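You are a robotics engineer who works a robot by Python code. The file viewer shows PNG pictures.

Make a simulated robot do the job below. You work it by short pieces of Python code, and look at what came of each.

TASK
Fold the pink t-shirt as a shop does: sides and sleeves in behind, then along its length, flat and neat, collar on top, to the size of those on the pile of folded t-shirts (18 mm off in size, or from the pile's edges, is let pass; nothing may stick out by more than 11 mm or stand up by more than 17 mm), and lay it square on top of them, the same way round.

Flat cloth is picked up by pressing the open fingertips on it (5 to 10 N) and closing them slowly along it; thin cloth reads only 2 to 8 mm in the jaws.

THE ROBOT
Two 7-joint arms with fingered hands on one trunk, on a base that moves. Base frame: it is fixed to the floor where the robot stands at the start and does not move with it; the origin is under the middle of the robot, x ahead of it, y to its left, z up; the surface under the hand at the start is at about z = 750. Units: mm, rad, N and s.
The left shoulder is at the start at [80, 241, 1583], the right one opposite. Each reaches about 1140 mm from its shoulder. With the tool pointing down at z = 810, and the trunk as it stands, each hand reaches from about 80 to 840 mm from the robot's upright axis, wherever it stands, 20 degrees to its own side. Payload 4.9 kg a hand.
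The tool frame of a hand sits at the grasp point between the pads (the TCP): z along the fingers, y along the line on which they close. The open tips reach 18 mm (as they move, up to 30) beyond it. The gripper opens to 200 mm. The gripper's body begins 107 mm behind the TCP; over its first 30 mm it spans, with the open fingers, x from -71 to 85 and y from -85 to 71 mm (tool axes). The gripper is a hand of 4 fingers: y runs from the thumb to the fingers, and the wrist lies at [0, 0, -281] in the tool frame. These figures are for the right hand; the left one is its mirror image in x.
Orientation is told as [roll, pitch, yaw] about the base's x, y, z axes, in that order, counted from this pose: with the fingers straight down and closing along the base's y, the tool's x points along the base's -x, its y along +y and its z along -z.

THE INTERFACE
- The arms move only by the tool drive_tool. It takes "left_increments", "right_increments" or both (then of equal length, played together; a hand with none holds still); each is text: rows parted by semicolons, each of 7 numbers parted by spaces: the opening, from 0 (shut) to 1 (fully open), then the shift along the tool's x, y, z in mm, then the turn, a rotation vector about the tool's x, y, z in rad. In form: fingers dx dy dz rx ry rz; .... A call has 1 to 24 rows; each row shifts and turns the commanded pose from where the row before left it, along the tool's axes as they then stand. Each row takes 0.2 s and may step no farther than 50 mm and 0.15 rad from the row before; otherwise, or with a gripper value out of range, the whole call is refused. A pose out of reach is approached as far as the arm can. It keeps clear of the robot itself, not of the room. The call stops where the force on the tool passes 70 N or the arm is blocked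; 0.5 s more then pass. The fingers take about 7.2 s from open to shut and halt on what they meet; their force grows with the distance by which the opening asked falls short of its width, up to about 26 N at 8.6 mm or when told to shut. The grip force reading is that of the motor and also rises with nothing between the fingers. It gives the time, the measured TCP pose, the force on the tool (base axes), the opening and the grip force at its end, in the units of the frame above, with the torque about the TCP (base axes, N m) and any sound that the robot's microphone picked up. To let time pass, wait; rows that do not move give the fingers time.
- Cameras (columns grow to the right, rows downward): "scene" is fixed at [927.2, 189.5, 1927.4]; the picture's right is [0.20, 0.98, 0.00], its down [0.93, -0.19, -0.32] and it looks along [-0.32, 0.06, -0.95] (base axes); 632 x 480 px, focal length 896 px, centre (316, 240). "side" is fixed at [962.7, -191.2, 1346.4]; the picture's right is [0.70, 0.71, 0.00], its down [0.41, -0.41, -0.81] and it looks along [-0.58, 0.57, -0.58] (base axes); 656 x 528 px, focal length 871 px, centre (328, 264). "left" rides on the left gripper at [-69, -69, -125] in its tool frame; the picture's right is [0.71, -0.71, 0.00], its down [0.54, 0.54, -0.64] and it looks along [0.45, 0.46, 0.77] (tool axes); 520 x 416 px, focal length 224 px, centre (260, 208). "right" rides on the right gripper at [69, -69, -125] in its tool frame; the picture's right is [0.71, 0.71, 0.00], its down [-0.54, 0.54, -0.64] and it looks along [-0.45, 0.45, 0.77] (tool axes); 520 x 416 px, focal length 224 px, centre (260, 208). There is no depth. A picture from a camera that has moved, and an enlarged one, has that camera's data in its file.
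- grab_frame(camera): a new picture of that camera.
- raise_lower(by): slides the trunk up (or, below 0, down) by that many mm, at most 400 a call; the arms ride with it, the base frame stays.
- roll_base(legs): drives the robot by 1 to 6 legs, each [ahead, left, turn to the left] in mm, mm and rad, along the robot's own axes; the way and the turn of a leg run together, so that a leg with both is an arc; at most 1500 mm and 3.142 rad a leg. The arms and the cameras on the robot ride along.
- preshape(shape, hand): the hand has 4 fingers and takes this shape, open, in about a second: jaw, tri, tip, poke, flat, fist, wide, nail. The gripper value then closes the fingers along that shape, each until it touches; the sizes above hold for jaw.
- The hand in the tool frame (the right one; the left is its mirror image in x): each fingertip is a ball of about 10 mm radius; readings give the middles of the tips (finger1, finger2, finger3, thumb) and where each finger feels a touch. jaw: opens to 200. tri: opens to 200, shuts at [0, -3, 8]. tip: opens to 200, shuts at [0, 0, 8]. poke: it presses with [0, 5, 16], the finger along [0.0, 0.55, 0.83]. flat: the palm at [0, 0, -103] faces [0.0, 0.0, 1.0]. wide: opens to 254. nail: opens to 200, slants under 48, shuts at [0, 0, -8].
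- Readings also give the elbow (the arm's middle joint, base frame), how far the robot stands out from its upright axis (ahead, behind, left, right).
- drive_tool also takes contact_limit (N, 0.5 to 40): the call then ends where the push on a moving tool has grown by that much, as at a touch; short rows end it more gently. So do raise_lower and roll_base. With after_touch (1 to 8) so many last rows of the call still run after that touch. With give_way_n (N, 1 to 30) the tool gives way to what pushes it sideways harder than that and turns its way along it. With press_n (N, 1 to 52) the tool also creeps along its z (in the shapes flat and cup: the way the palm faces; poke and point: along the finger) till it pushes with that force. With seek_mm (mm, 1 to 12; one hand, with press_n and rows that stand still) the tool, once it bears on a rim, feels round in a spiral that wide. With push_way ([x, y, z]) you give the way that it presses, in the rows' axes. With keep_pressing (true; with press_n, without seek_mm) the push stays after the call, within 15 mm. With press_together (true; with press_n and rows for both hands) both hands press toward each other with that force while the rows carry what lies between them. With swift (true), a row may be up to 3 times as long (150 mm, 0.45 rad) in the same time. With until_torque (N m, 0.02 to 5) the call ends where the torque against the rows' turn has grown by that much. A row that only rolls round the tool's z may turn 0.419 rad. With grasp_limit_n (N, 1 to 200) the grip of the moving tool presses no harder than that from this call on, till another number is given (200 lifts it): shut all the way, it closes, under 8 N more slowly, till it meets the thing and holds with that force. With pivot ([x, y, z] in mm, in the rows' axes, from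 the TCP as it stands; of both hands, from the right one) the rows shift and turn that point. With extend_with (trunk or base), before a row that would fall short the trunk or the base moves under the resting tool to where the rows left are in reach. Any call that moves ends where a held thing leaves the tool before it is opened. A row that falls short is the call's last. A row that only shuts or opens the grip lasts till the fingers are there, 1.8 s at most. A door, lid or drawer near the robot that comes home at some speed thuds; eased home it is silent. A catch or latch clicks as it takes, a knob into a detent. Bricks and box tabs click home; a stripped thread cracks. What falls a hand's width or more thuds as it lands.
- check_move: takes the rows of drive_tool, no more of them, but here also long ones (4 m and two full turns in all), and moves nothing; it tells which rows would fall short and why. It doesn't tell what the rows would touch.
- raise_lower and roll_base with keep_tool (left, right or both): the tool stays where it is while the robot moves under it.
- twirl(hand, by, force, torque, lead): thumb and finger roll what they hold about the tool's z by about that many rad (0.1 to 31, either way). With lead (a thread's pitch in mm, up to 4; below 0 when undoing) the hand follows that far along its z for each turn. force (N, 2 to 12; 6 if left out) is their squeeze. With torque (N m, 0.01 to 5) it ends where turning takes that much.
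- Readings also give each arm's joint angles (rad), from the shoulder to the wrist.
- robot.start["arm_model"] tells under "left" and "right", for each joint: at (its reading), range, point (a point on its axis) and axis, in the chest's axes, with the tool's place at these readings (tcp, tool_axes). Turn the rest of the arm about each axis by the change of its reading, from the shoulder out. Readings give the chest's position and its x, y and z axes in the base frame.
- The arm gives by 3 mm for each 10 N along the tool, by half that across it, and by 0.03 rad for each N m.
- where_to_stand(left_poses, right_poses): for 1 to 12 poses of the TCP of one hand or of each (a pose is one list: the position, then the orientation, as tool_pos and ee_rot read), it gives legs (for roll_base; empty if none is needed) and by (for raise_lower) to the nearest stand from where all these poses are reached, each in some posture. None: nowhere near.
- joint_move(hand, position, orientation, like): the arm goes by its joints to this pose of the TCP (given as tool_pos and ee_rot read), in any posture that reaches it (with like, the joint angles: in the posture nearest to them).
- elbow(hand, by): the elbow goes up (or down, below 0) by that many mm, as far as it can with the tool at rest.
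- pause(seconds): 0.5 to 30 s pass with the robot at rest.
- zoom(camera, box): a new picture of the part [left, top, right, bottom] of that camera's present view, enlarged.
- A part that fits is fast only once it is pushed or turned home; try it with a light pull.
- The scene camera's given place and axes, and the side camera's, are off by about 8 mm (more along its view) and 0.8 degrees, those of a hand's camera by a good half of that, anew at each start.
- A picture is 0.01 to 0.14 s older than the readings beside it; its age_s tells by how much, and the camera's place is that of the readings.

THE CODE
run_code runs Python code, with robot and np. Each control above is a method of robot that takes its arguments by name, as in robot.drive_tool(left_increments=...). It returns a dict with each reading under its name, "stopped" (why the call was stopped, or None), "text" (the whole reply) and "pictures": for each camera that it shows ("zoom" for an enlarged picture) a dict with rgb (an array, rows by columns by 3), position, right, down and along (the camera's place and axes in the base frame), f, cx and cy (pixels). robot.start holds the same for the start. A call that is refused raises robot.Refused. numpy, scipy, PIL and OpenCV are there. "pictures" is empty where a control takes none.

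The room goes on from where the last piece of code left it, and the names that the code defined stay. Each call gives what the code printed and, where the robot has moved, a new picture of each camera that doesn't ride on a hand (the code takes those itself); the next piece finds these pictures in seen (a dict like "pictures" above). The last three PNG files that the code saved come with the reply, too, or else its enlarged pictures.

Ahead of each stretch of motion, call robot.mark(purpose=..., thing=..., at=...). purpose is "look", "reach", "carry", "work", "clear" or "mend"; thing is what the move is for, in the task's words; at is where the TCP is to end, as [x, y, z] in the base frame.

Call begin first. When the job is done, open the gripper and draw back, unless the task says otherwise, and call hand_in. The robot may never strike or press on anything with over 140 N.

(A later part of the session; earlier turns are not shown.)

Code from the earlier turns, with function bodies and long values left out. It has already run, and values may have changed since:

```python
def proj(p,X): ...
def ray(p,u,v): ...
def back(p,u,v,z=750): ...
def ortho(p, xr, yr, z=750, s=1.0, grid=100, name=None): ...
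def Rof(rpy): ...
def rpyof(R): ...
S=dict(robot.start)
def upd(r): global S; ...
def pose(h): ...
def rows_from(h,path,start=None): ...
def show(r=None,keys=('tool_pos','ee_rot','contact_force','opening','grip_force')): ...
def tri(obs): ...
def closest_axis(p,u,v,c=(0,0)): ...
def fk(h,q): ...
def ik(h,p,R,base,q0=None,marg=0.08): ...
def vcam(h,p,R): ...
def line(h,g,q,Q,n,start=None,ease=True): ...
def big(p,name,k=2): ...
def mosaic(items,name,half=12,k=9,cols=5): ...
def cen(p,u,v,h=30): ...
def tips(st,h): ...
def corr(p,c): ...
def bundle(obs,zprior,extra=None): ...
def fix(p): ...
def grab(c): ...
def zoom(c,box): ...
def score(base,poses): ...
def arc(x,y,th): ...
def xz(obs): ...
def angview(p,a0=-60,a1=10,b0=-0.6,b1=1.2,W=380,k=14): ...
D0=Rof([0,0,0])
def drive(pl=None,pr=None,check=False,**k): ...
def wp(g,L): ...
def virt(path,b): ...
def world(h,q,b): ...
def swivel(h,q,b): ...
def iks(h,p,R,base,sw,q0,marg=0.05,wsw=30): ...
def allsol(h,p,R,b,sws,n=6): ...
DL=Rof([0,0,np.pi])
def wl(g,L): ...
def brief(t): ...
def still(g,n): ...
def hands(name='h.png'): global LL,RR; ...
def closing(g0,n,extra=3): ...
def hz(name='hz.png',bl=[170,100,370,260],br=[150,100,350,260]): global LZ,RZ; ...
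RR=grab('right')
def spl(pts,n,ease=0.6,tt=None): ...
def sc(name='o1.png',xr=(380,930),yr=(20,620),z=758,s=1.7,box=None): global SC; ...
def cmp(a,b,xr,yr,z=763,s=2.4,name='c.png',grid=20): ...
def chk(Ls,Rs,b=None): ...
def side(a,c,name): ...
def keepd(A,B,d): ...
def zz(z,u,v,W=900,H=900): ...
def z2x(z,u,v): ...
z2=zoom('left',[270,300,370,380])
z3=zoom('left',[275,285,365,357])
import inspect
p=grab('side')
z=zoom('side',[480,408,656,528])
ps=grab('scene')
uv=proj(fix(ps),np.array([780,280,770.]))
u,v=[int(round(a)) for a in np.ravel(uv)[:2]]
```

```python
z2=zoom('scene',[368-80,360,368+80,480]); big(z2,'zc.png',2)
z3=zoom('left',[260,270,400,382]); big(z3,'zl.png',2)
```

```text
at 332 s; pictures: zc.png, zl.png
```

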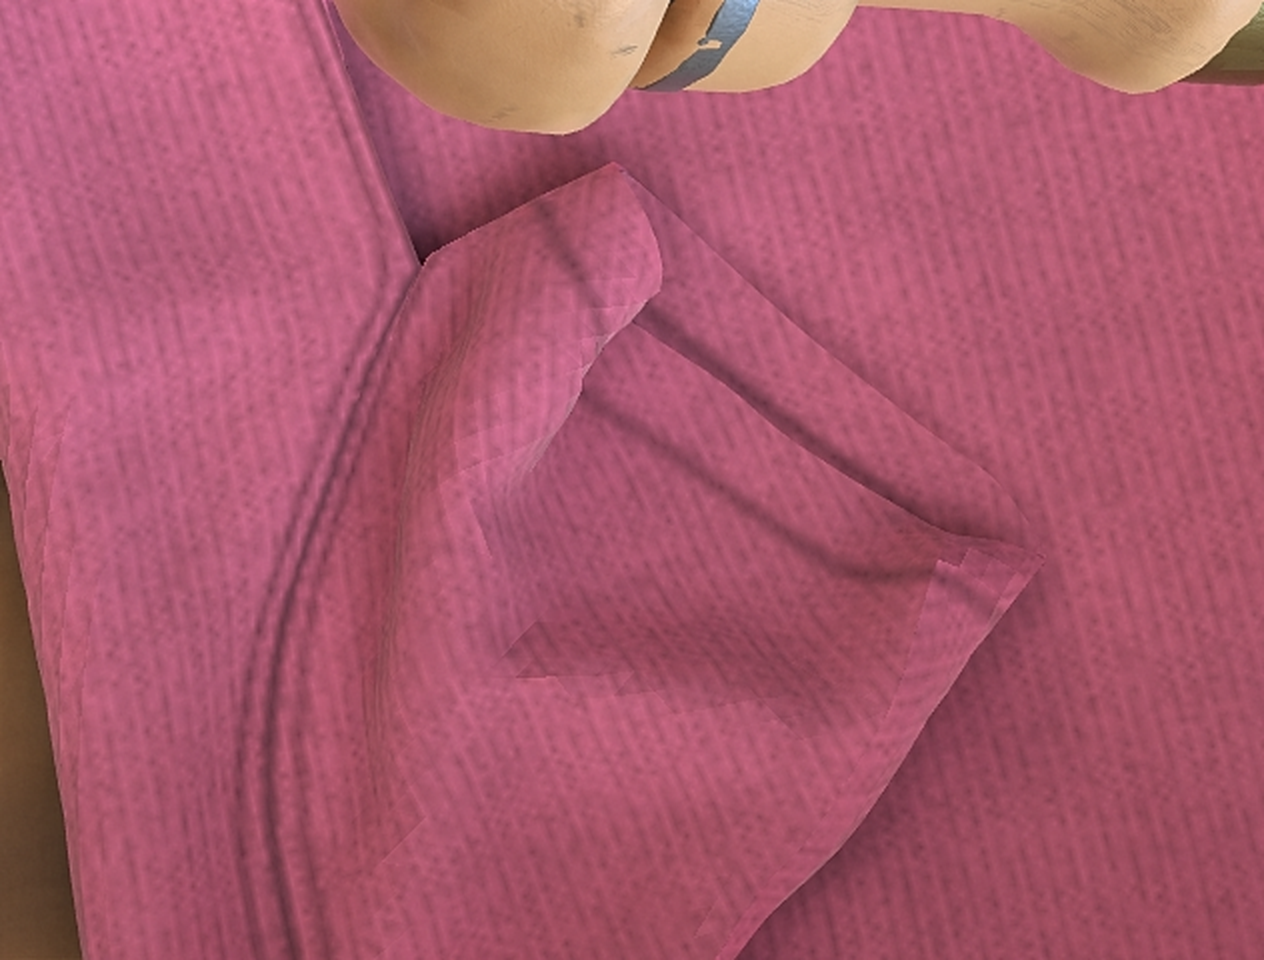

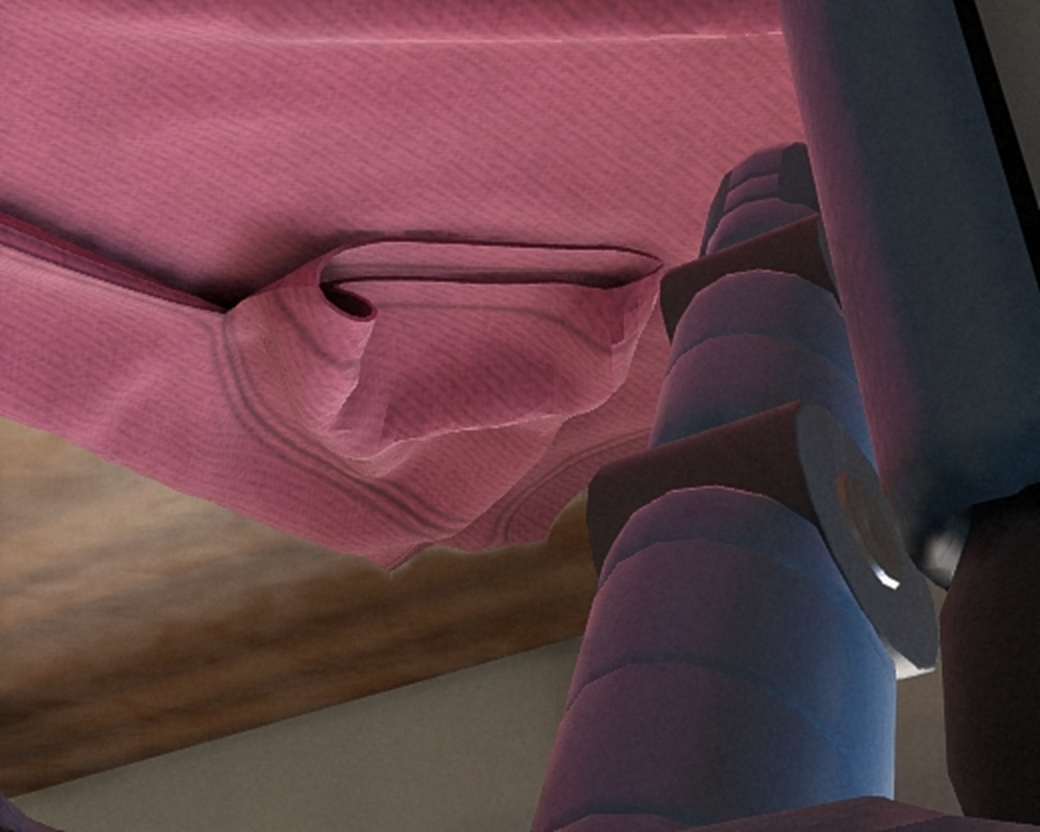

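```python
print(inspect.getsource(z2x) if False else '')
pts={'armpit':[(z2,420,265),(z3,228,312),(z,247,800)],
     'lowcorner':[(z2,615,162),(z3,330,255),(z,365,548)],
     'curl_end':[(z2,660,285),(z3,372,313),(z,530,615)],
     'tip':[(z2,1042,558),(z3,660,268),(z,1165,713)]}
for k,L in pts.items():
    print(k, tri([z2x(*a) for a in L]))
for nm,(u,v) in {'flatc':(720,520),'flat2':(680,440),'cuffmid':(790,435),'botcuff':(830,350),'ridge':(450,560),'ridge2':(650,690)}.items():
    p_,uu,vv=z2x(z2,u,v)
    print(nm, np.round(back(p_,uu,vv,768),1))
print(tips(S,'right')); print(tips(S,'left'))
```

```text
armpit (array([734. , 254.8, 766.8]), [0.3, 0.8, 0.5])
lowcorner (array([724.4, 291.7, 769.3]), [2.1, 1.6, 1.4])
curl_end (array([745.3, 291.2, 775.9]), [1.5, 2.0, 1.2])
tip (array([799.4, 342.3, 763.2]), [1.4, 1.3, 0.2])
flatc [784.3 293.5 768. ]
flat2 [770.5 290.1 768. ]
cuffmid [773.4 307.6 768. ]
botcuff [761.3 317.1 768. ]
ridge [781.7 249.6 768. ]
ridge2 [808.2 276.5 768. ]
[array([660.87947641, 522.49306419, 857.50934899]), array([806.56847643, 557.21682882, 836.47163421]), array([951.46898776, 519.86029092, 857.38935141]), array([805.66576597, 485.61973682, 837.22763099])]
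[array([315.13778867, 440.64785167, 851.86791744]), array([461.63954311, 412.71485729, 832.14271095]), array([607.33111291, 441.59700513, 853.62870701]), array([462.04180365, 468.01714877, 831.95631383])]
at 332 s; pictures: none, as the robot has not moved
```

```python
robot.mark(purpose='mend',thing='pink t-shirt sleeve (smooth the bunched top ply)',at=[787,346,784])
P0=pose('right')[0] if isinstance(pose('right'),tuple) else None
print(pose('right'))
pts=[[806.4,521.3,845,0,0,0],[790,420,835,0.12,0,0],[778,338,812,0.25,0,0],[778,330,790,0.25,0,0]]
path=wp(0.26,spl(pts,9))
for g,p_,R in path: print(np.round(p_,1))
print(drive(None,path,check=True))
```

```text
(array([806.4, 521.3, 845. ]), array([[-0.9999735 ,  0.00699593,  0.00201395],
       [ 0.00699993,  0.99997353,  0.00198595],
       [-0.002     ,  0.00199999, -0.999996  ]]))
[804.1 507.5 844.7]
[800.6 486.6 843.4]
[796.4 460.6 840.7]
[791.8 431.8 836.7]
[786.9 400.7 832.1]
[781.6 368.3 825.7]
[778.4 344.8 817. ]
[778.  334.  804.9]
[778. 330. 790.]
every row is in reach
right fingertips at the last pose, as now bent (base frame): [[634.0, 326.0, 803.0], [779.0, 367.0, 791.0], [924.0, 327.0, 802.0], [779.0, 297.0, 773.0]]
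at 332 s; pictures: scene, side
```

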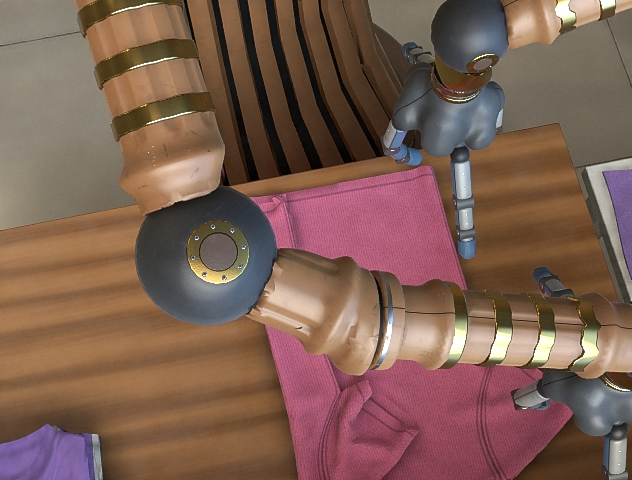

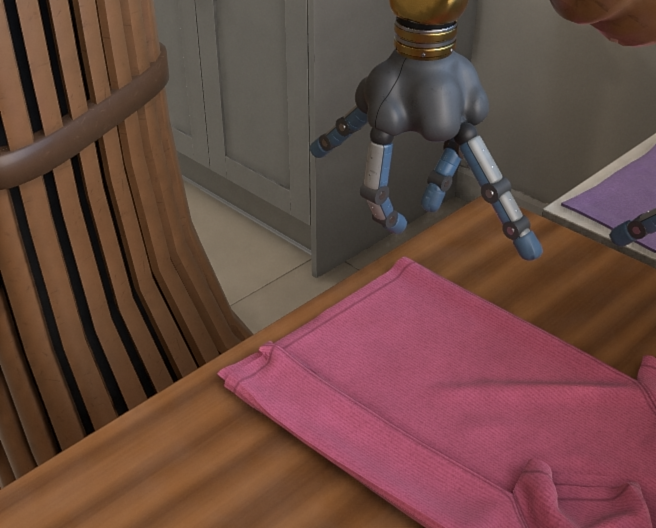

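```python
path=path+wp(0.26,[np.array([778,330,785.0,0.25,0,0])]) if False else path
R_=path[-1][2]
path2=path+[(0.26,np.array([777.5,330,784.5]),R_)]
r=drive(None,path2)
show(); print(tips(S,'right'))
z3=zoom('left',[260,270,400,382]); big(z3,'zl.png',2)
z=zoom('side',[480,408,656,528]); big(z,'zs.png',1)
```

```text
t 334.4 stopped None base [97.4, 306.7, 0.374] chest [106.5, 303.7, 1408.6]
left tool_pos=[462.0, 439.8, 839.4] ee_rot=[-0.002, 0.005, -3.138] contact_force=[-0.6, -0.2, -0.4] opening=35.5 grip_force=0.1
right tool_pos=[778.0, 329.9, 784.4] ee_rot=[0.251, -0.002, 0.002] contact_force=[-3.0, -0.1, -2.1] opening=52.1 grip_force=0.0
[array([632.48165578, 326.62351869, 796.55755587]), array([777.82500619, 366.81078621, 784.98586549]), array([923.08296223, 326.79738346, 796.31166832]), array([777.59799082, 297.23027696, 768.07340865])]
at 334 s; pictures: scene, side, zl.png, zs.png
```

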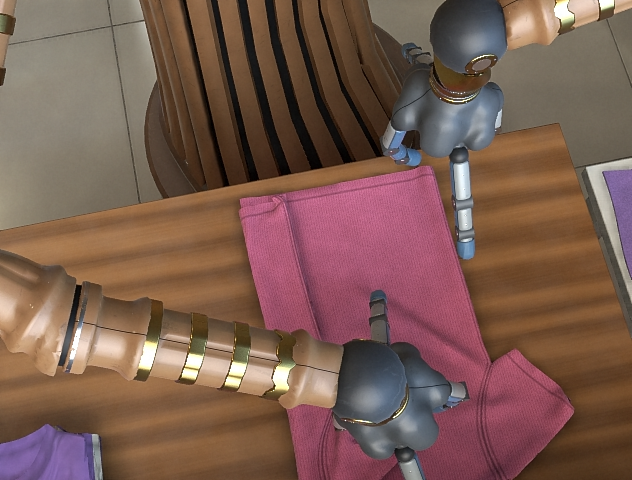

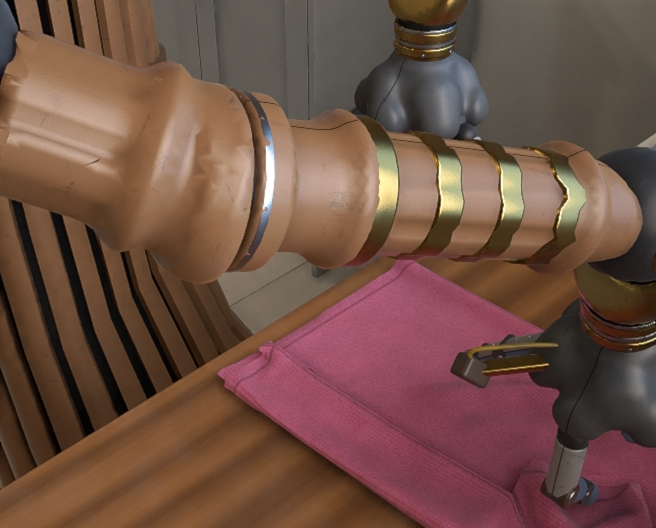

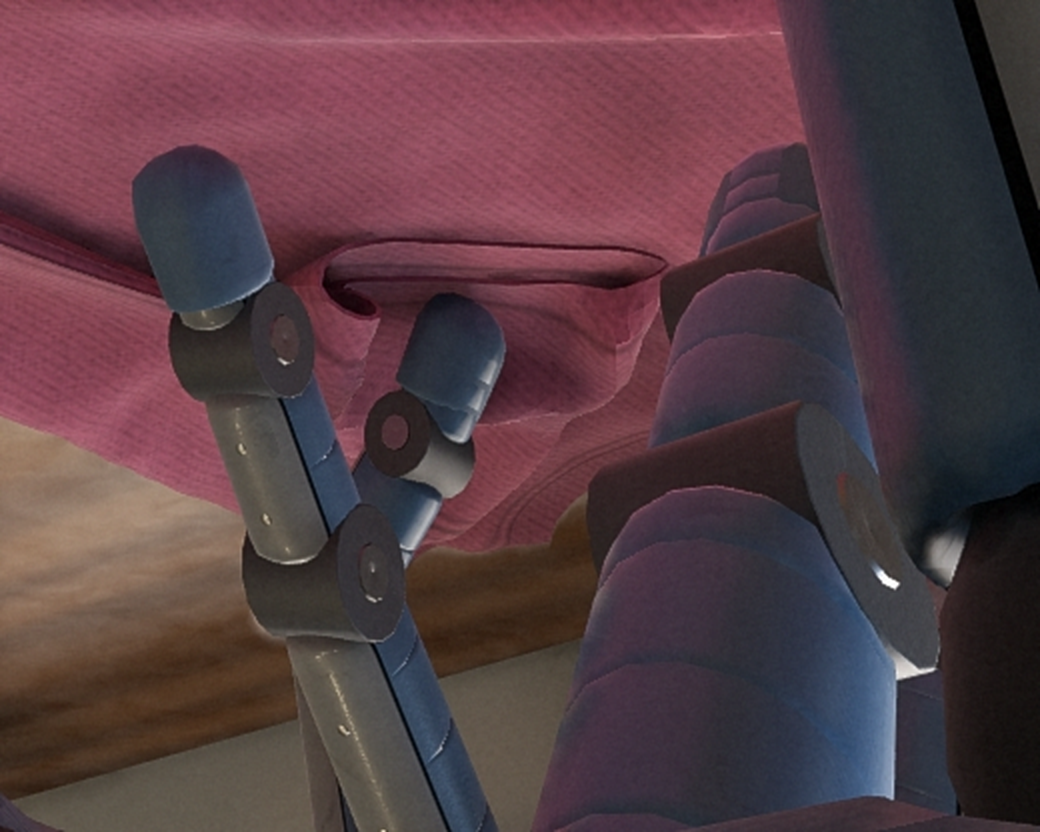

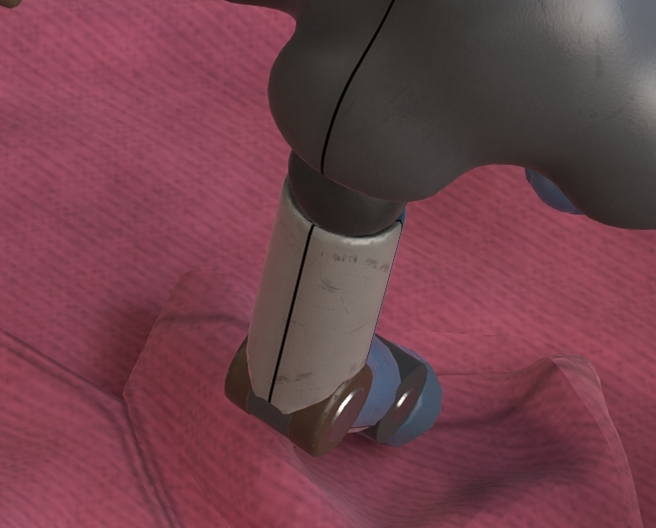

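```python
path=[(0.26,np.array([778.5+i*2.2,330.5+i*3.4,783.3]),R_) for i in range(0,5)]
r=drive(None,path)
show(); print(tips(S,'right')[3])
z3=zoom('left',[260,270,400,382]); big(z3,'zl.png',2)
z=zoom('side',[480,408,656,528]); big(z,'zs.png',1)
z4=zoom('right',[130,60,390,268]); big(z4,'zr.png',2)
```

```text
t 335.7 stopped None base [97.4, 306.7, 0.374] chest [106.6, 303.9, 1408.6]
left tool_pos=[462.0, 439.9, 839.3] ee_rot=[-0.002, 0.005, -3.138] contact_force=[-0.6, -0.2, -0.4] opening=35.5 grip_force=0.2
right tool_pos=[787.1, 343.7, 783.6] ee_rot=[0.25, 0.0, 0.002] contact_force=[-1.5, -1.8, -1.5] opening=52.1 grip_force=0.1
[786.66537128 311.0139024  767.30705301]
at 336 s; pictures: scene, side, zl.png, zs.png, zr.png
```

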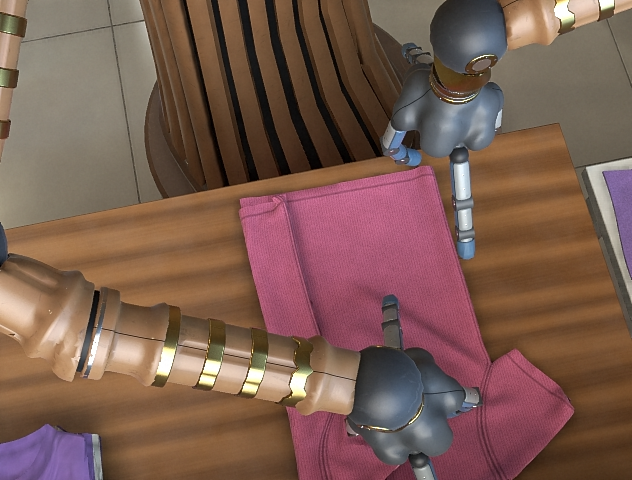

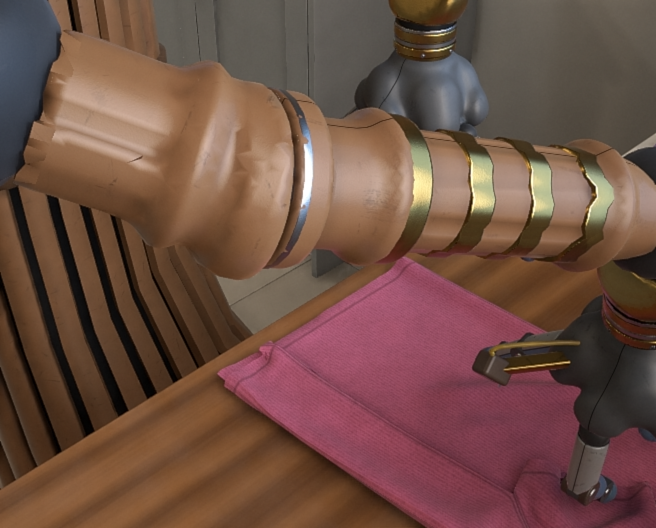

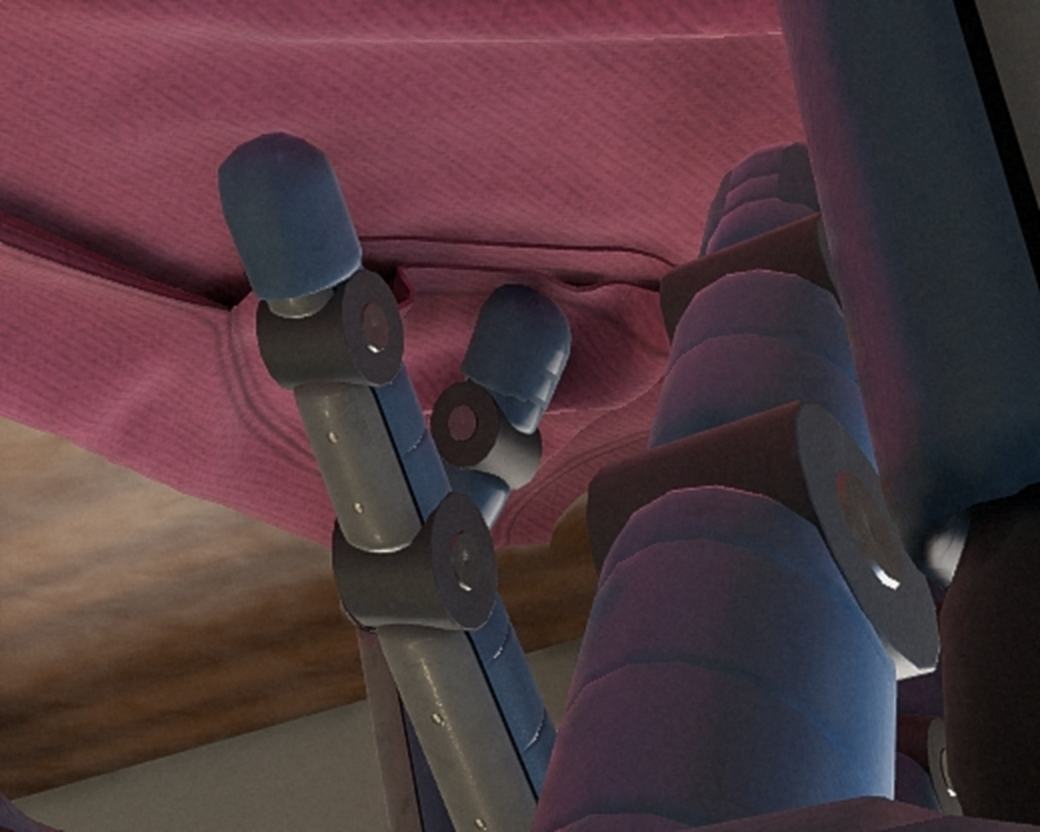

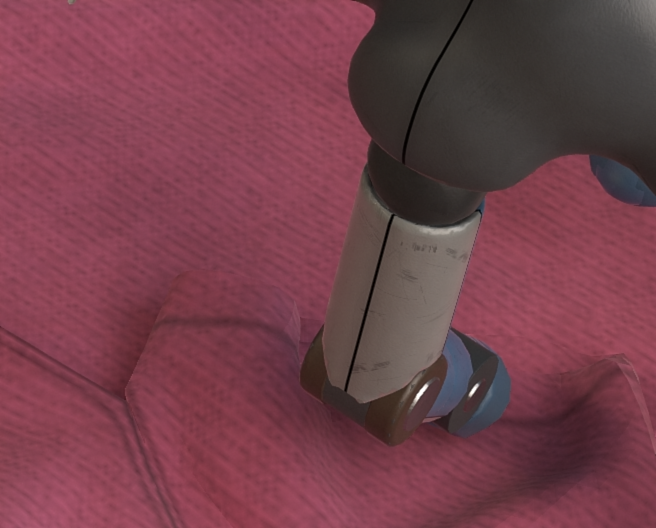

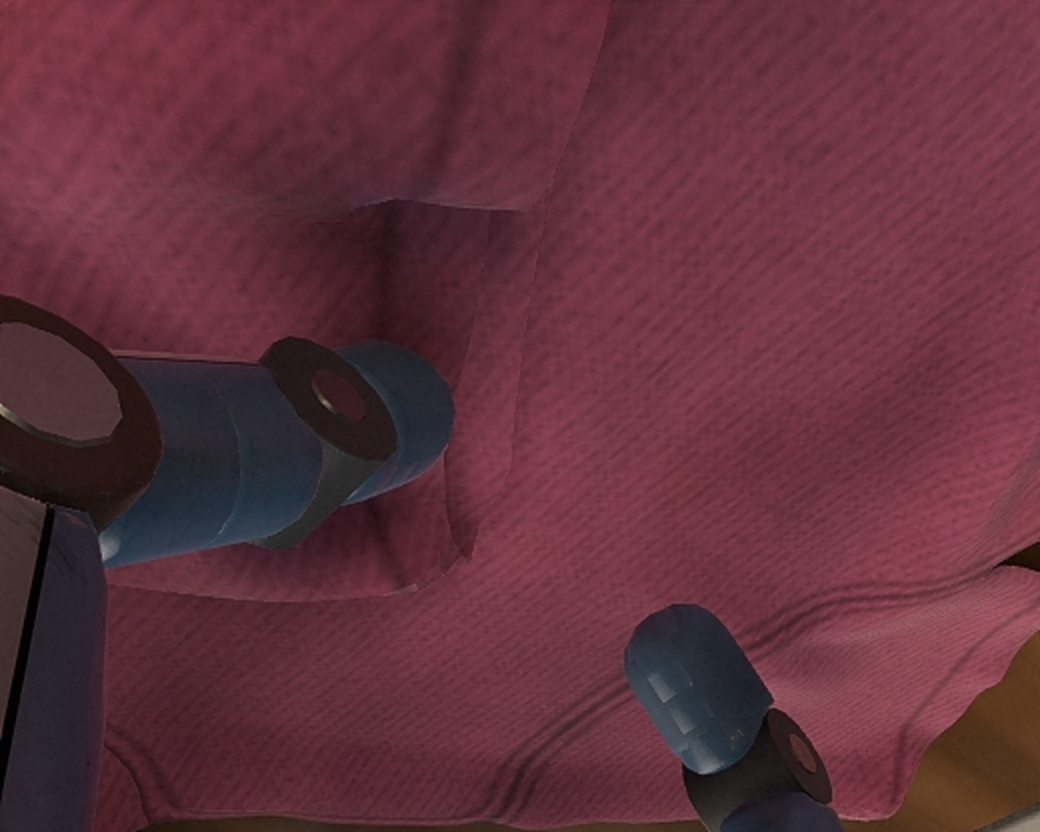

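```python
path=[(0.26,np.array([787.3+i*2.8,344.1+i*2.1,783.3]),R_) for i in range(1,5)]
r=drive(None,path)
show(); print(tips(S,'right')[3])
z3=zoom('left',[260,270,400,382]); big(z3,'zl.png',2)
z=zoom('side',[480,408,656,528]); big(z,'zs.png',1)
z4=zoom('right',[100,40,360,248]); big(z4,'zr.png',2)
```

```text
t 337.0 stopped None base [97.4, 306.7, 0.374] chest [106.7, 304.0, 1409.3]
left tool_pos=[462.0, 439.9, 839.4] ee_rot=[-0.002, 0.005, -3.138] contact_force=[-0.4, 0.1, -0.8] opening=35.5 grip_force=0.0
right tool_pos=[798.7, 352.9, 783.8] ee_rot=[0.25, 0.0, 0.002] contact_force=[-3.0, -1.4, -2.4] opening=52.1 grip_force=0.0
[798.26537128 320.2139024  767.50705301]
at 337 s; pictures: scene, side, zl.png, zs.png, zr.png
```

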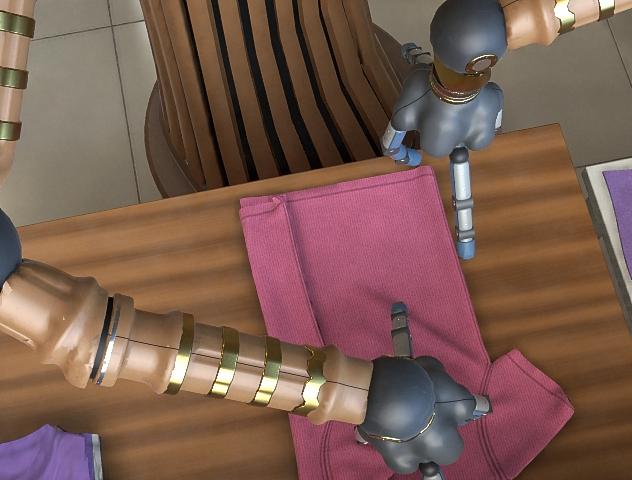

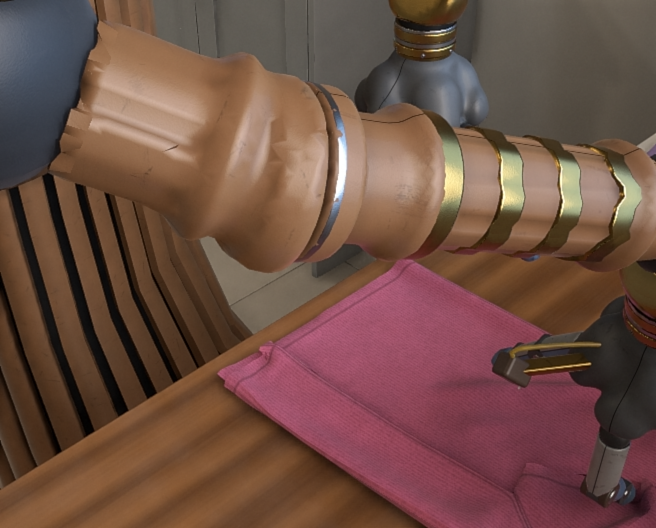

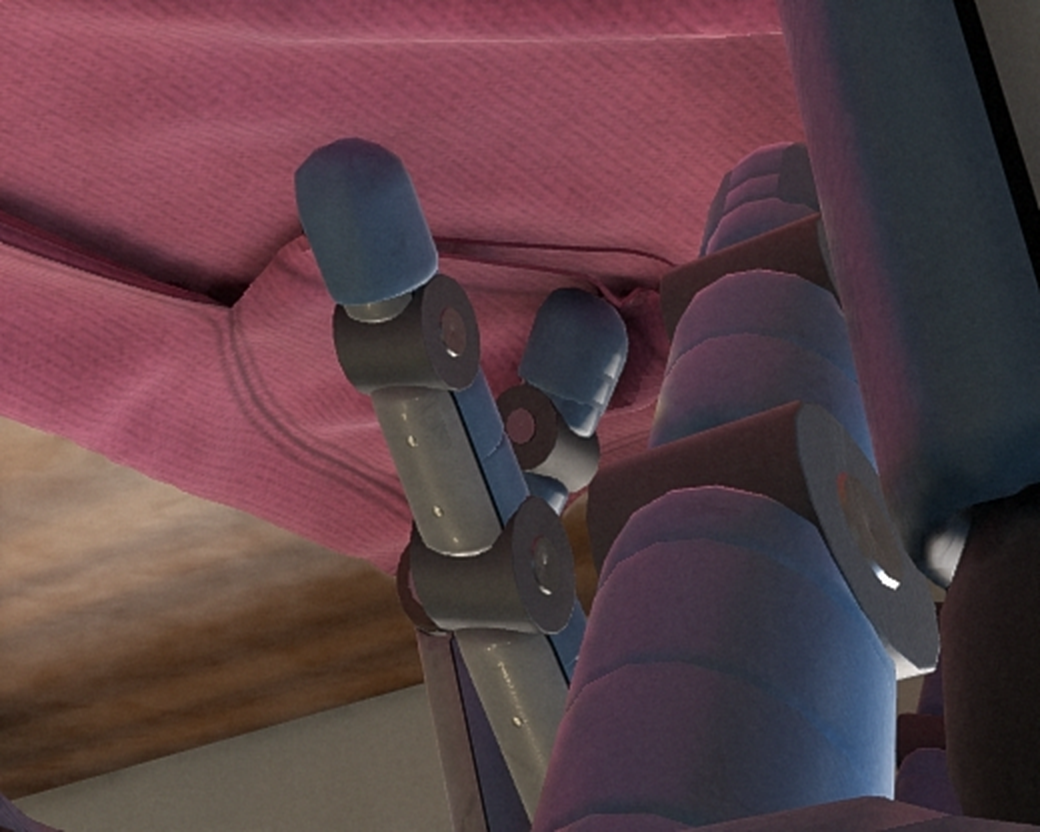

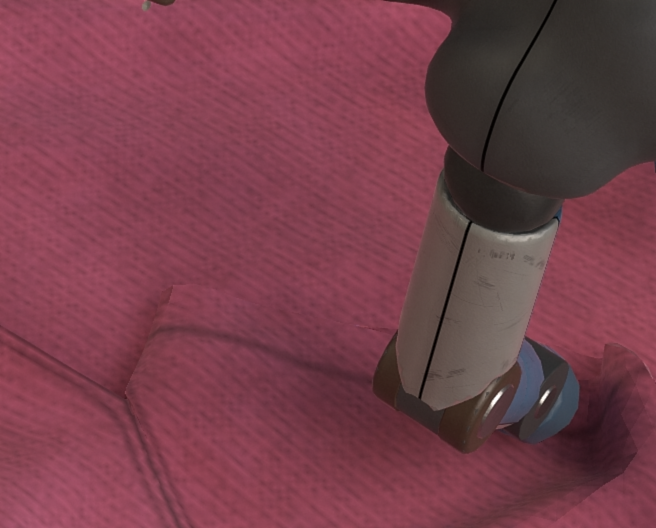

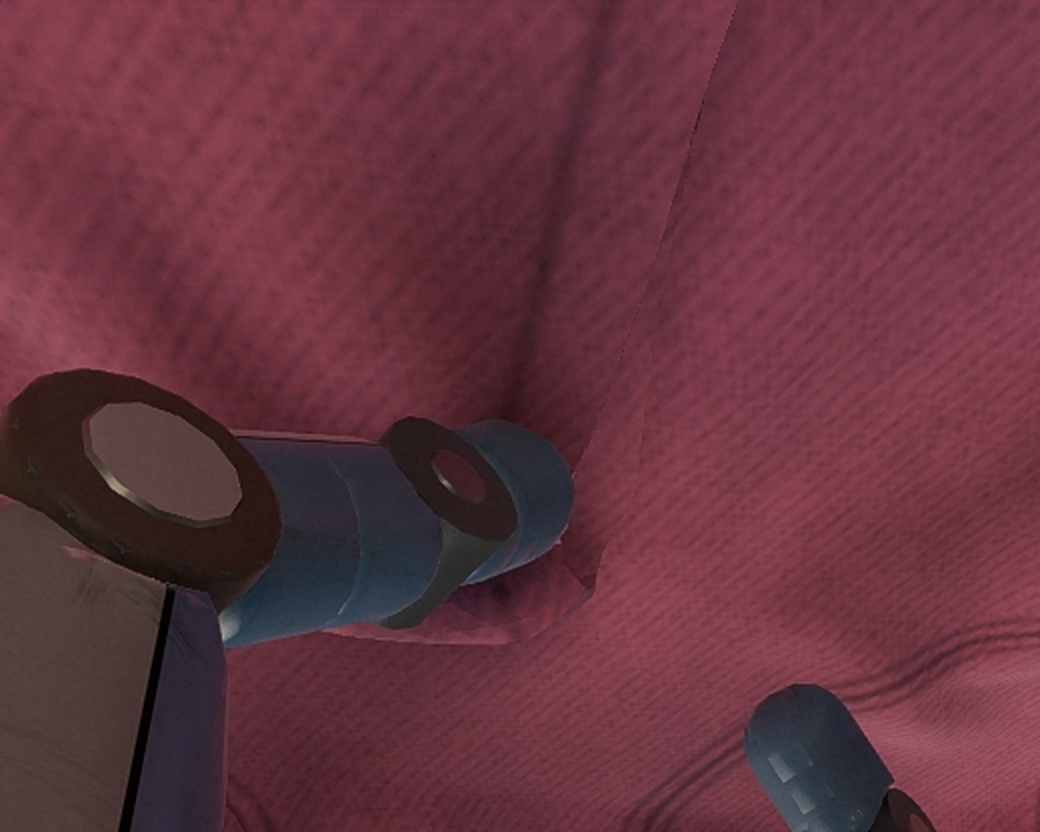

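```python
robot.mark(purpose='reach',thing='pink t-shirt (left side: hem corner and sleeve tip)',at=[807,523,790])
pr=wp(0.26,spl([[798.7,352.9,783.5,0.25,0,0],[799,356,803,0.25,0,0],[802,420,825,0.14,0,0],[806,505,818,0.02,0,0],[807,523,795,0,0,0]],10))
pl=wl(0.18,spl([[462,440,839.4],[463.5,437,815],[464,436,795]],10))
for a,b in zip(pl,pr): print(np.round(a[1],1),np.round(b[1],1))
r=drive(pl,pr)
show()
z2=zoom('scene',[368-80,360,368+80,480]); big(z2,'zc.png',2)
z3=zoom('left',[240,250,400,378]); big(z3,'zl.png',2)
hands('h.png')
```

```text
[462.2 439.6 836.9] [798.8 354.2 796.4]
[462.5 439.  833.1] [799.2 359.7 807.7]
[462.8 438.4 828.4] [800.1 378.3 817.4]
[463.1 437.7 823. ] [801.4 406.7 824. ]
[463.4 437.2 817.3] [802.6 433.7 824.8]
[463.6 436.8 811.6] [803.9 461.7 823.6]
[463.8 436.4 806.1] [805.1 486.9 821.1]
[463.9 436.2 801.4] [806.  505.3 817.9]
[464.  436.1 797.5] [806.6 516.7 806.5]
[464. 436. 795.] [807. 523. 795.]
t 340.2 stopped None base [97.4, 306.7, 0.374] chest [106.8, 305.4, 1409.4]
left tool_pos=[463.3, 436.2, 795.0] ee_rot=[0.005, -0.007, -3.138] contact_force=[-0.1, -0.1, 0.1] opening=35.5 grip_force=0.1
right tool_pos=[808.0, 523.0, 794.1] ee_rot=[0.0, 0.0, -0.007] contact_force=[-1.7, -0.5, -1.9] opening=52.1 grip_force=0.1
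at 340 s; pictures: scene, side, zc.png, zl.png, h.png
```

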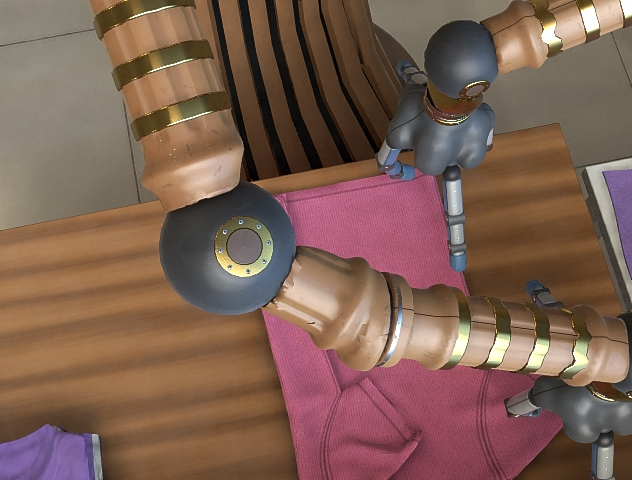

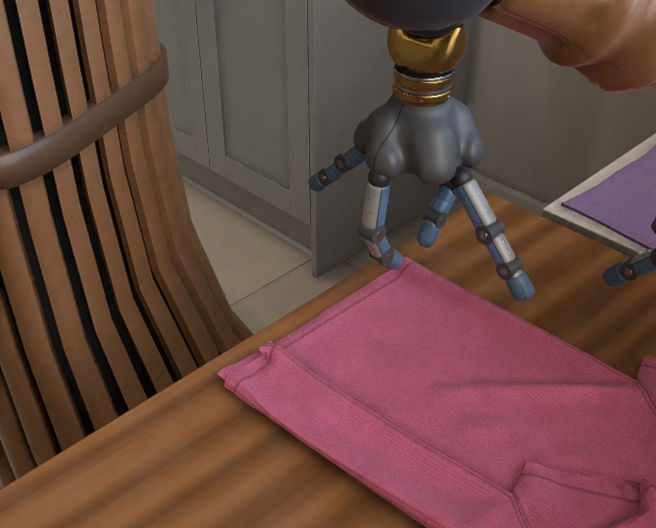

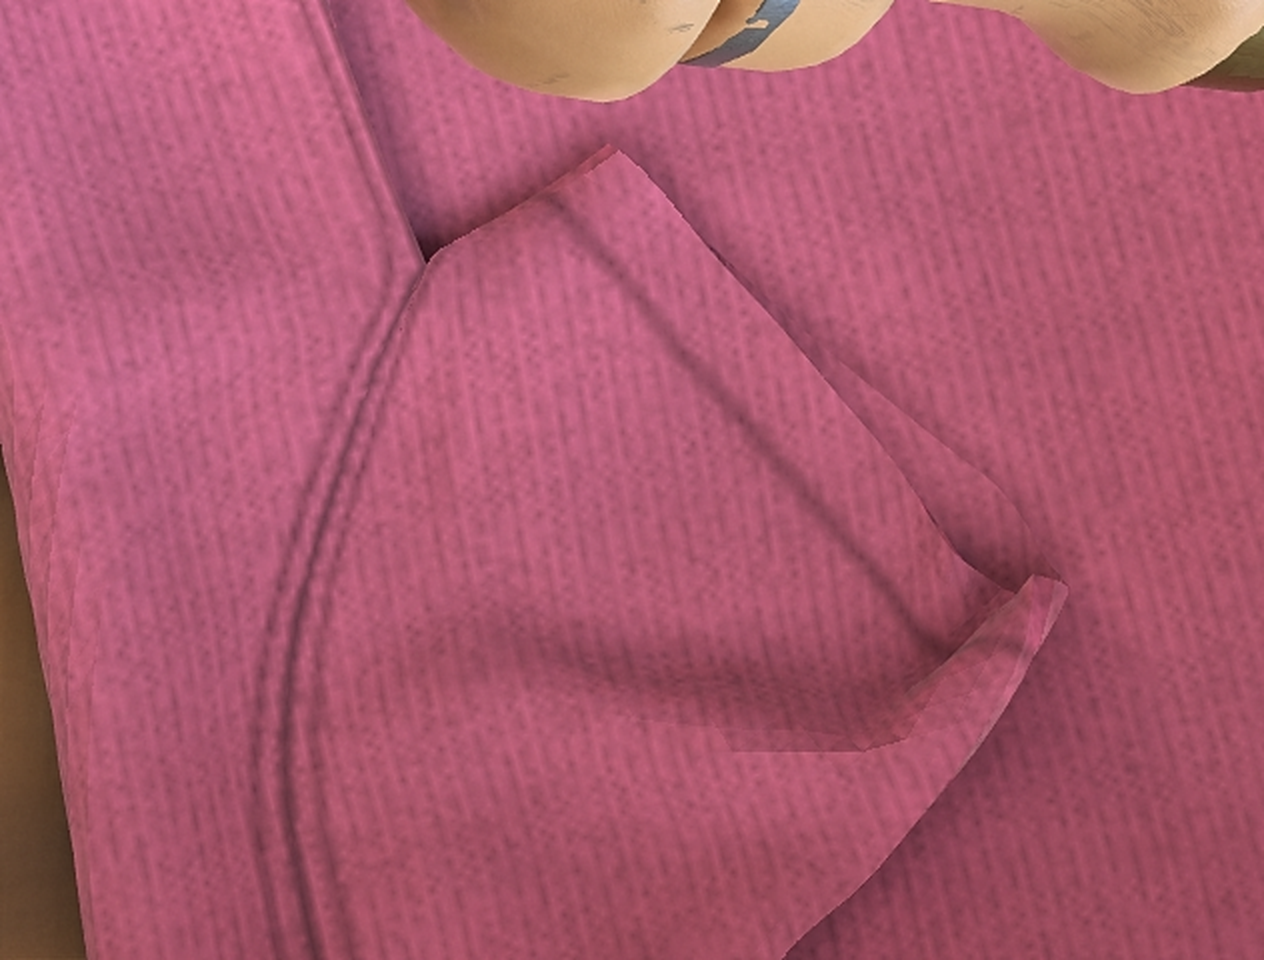

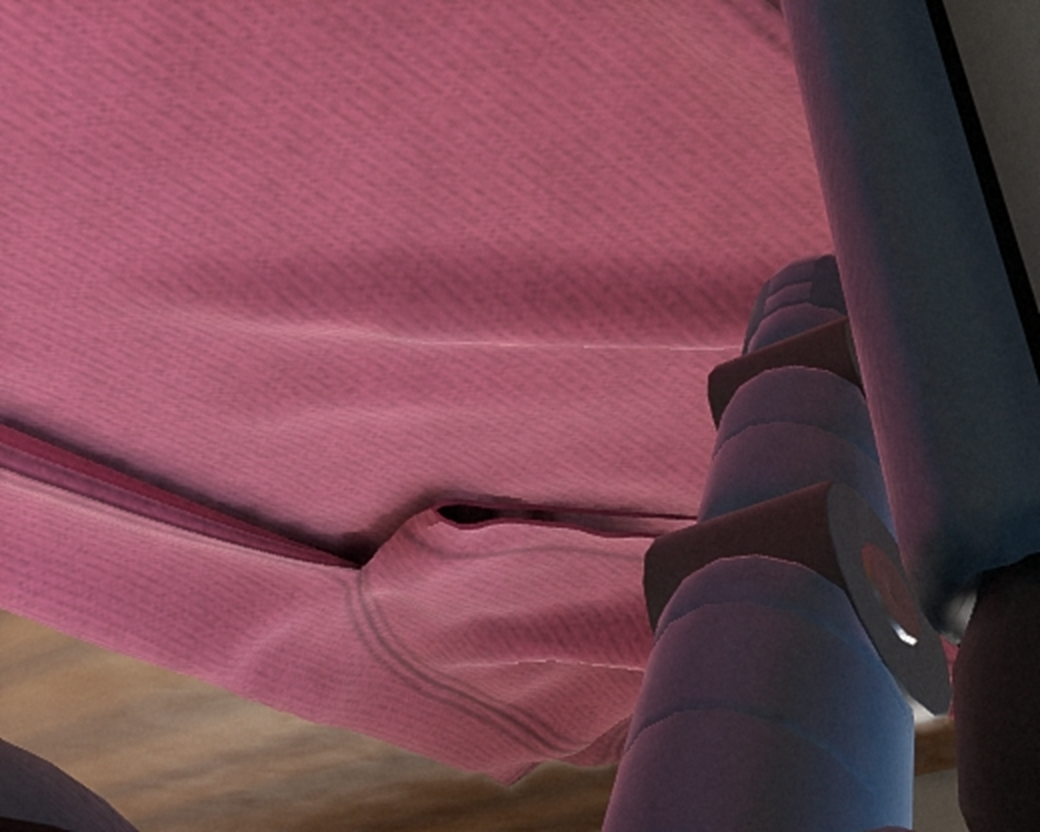

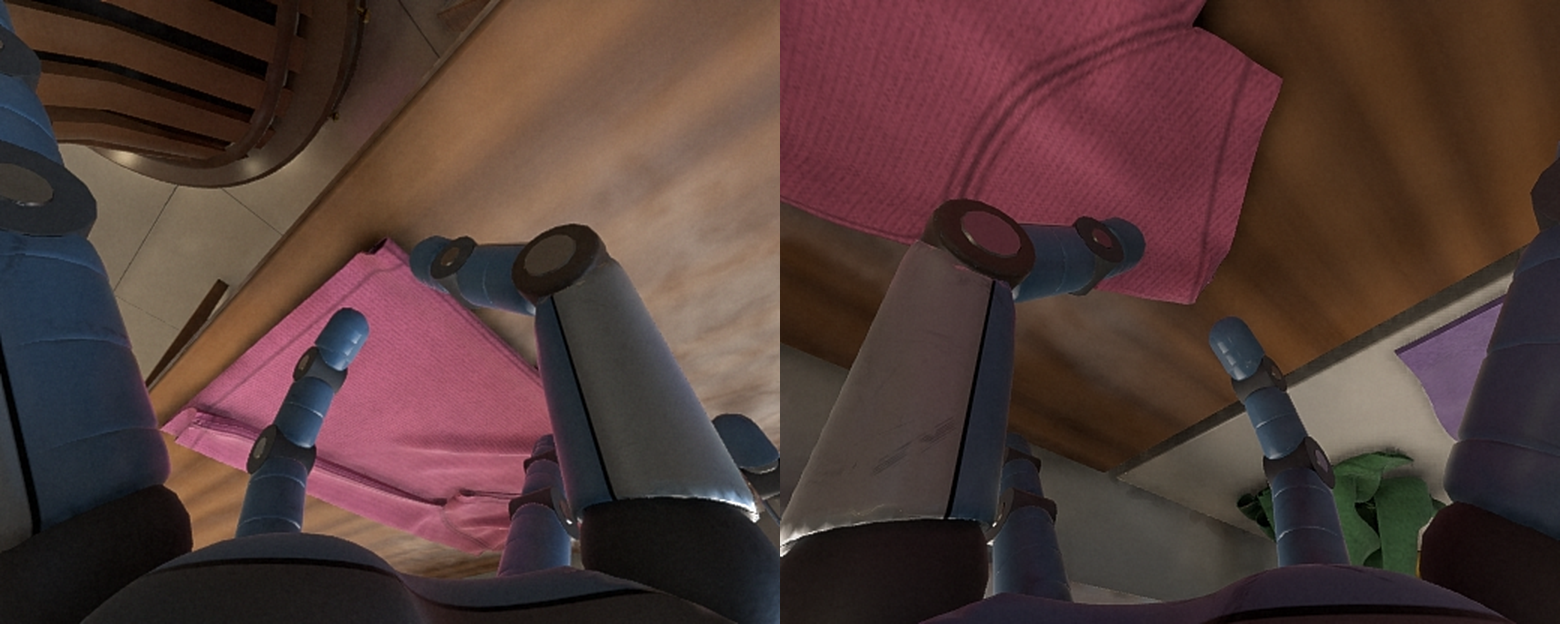

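```python
robot.mark(purpose='reach',thing='pink t-shirt (left side: hem corner and sleeve tip)',at=[807,523,771])
pl=line('left',0.18,np.array([464,436,777.]),DL,2)
pr=line('right',0.26,np.array([807,523,777.]),D0,2)
r=drive(pl,pr)
print(still(0.18,4), '|', closing(0.18,11))
r=robot.drive_tool(left_increments=still(0.18,4)+'; '+closing(0.18,11) if isinstance(still(0.18,4),str) else None, right_increments=still(0.26,4)+'; '+closing(0.26,11), press_n=6, grasp_limit_n=20) if isinstance(still(0.18,4),str) else None
if r: upd(r); show(); hands('h.png'); hz()
```

```text
0.18 0 0 0 0 0 0; 0.18 0 0 0 0 0 0; 0.18 0 0 0 0 0 0; 0.18 0 0 0 0 0 0 | 0.1636 0 0 0 0 0 0; 0.1473 0 0 0 0 0 0; 0.1309 0 0 0 0 0 0; 0.1145 0 0 0 0 0 0; 0.0982 0 0 0 0 0 0; 0.0818 0 0 0 0 0 0; 0.0655 0 0 0 0 0 0; 0.0491 0 0 0 0 0 0; 0.0327 0 0 0 0 0 0; 0.0164 0 0 0 0 0 0; 0.0000 0 0 0 0 0 0; 0.0000 0 0 0 0 0 0; 0.0000 0 0 0 0 0 0; 0.0000 0 0 0 0 0 0
t 349.0 stopped None base [97.4, 306.7, 0.374] chest [105.7, 304.9, 1409.5]
left tool_pos=[464.3, 435.5, 765.3] ee_rot=[-0.002, 0.007, 3.136] contact_force=[-1.5, 0.2, 6.5] opening=17.5 grip_force=19.9
right tool_pos=[807.3, 522.2, 765.3] ee_rot=[-0.002, 0.002, 0.0] contact_force=[-0.5, -2.3, 5.2] opening=18.8 grip_force=19.9
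at 349 s; pictures: scene, side, h.png, hz.png
```

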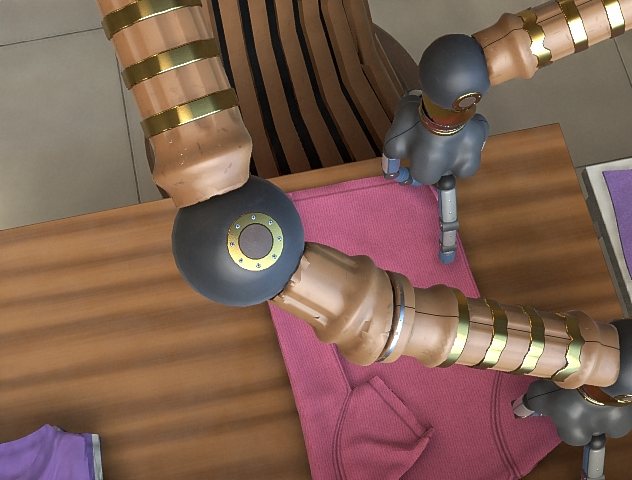

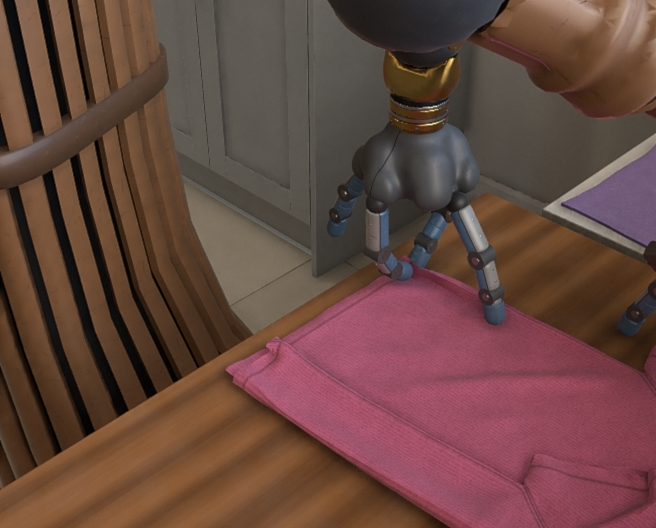

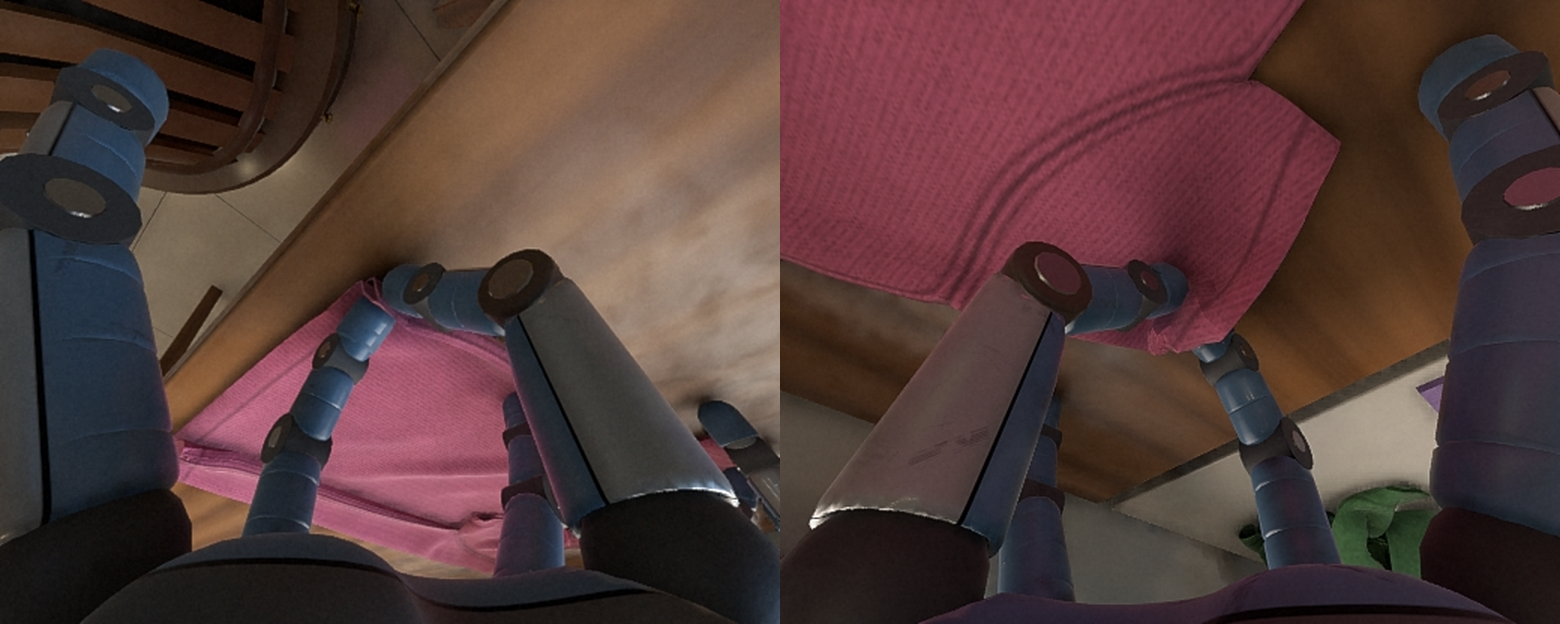

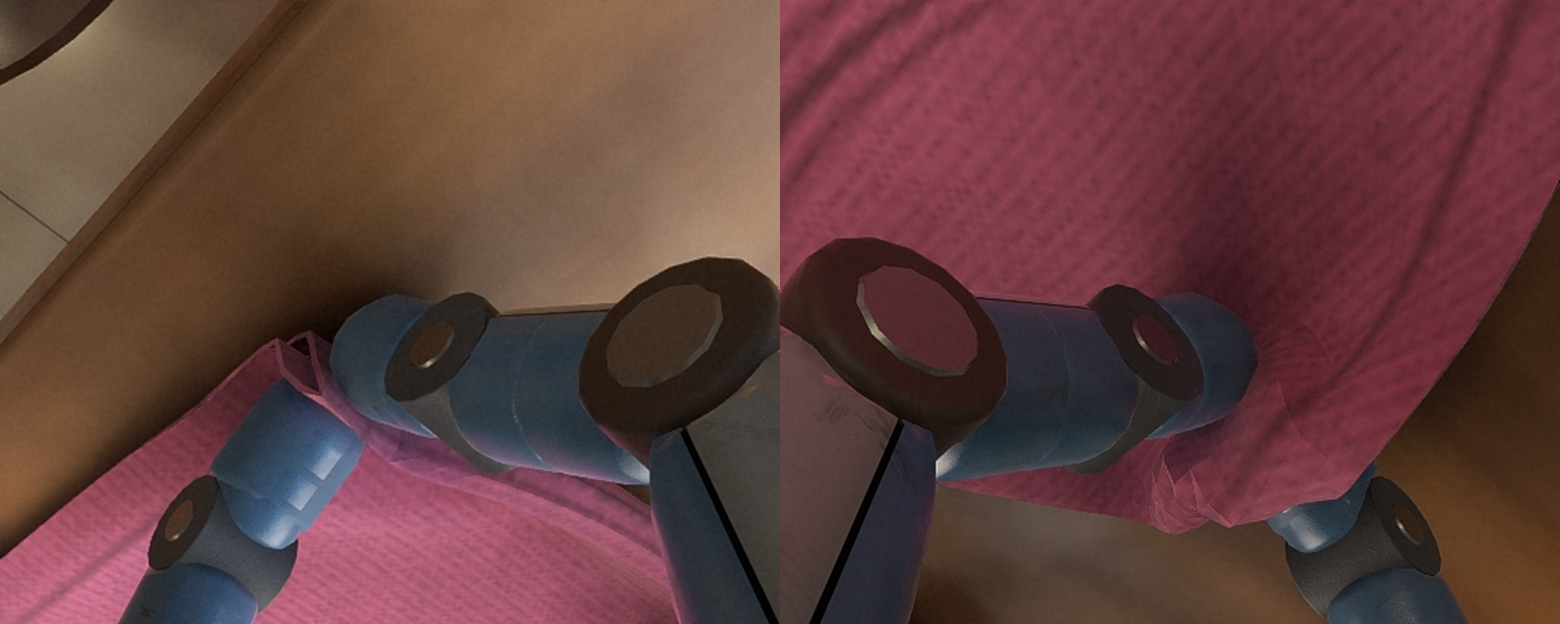

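```python
robot.mark(purpose='work',thing='pink t-shirt (fold left side and sleeve in)',at=[816,524,786])
pl=line('left',0.0,np.array([461,439,784.]),DL,4)
pr=line('right',0.0,np.array([816,524,786.]),D0,4)
r=drive(pl,pr)
show(); hands('h.png')
sc('cur.png',(400,1000),(100,660))
ortho(fix(RR),(640,1000),(200,620),758,2.5,50,'or.png')
```

```text
t 350.2 stopped None base [97.4, 306.7, 0.374] chest [106.8, 305.5, 1409.4]
left tool_pos=[461.2, 439.6, 782.2] ee_rot=[-0.004, -0.005, -3.136] contact_force=[-0.4, 0.2, -2.0] opening=17.1 grip_force=20.2
right tool_pos=[815.5, 524.3, 783.9] ee_rot=[0.0, 0.002, 0.002] contact_force=[-1.9, -0.6, -1.0] opening=18.6 grip_force=20.6
at 350 s; pictures: scene, side, h.png, cur.png, or.png
```

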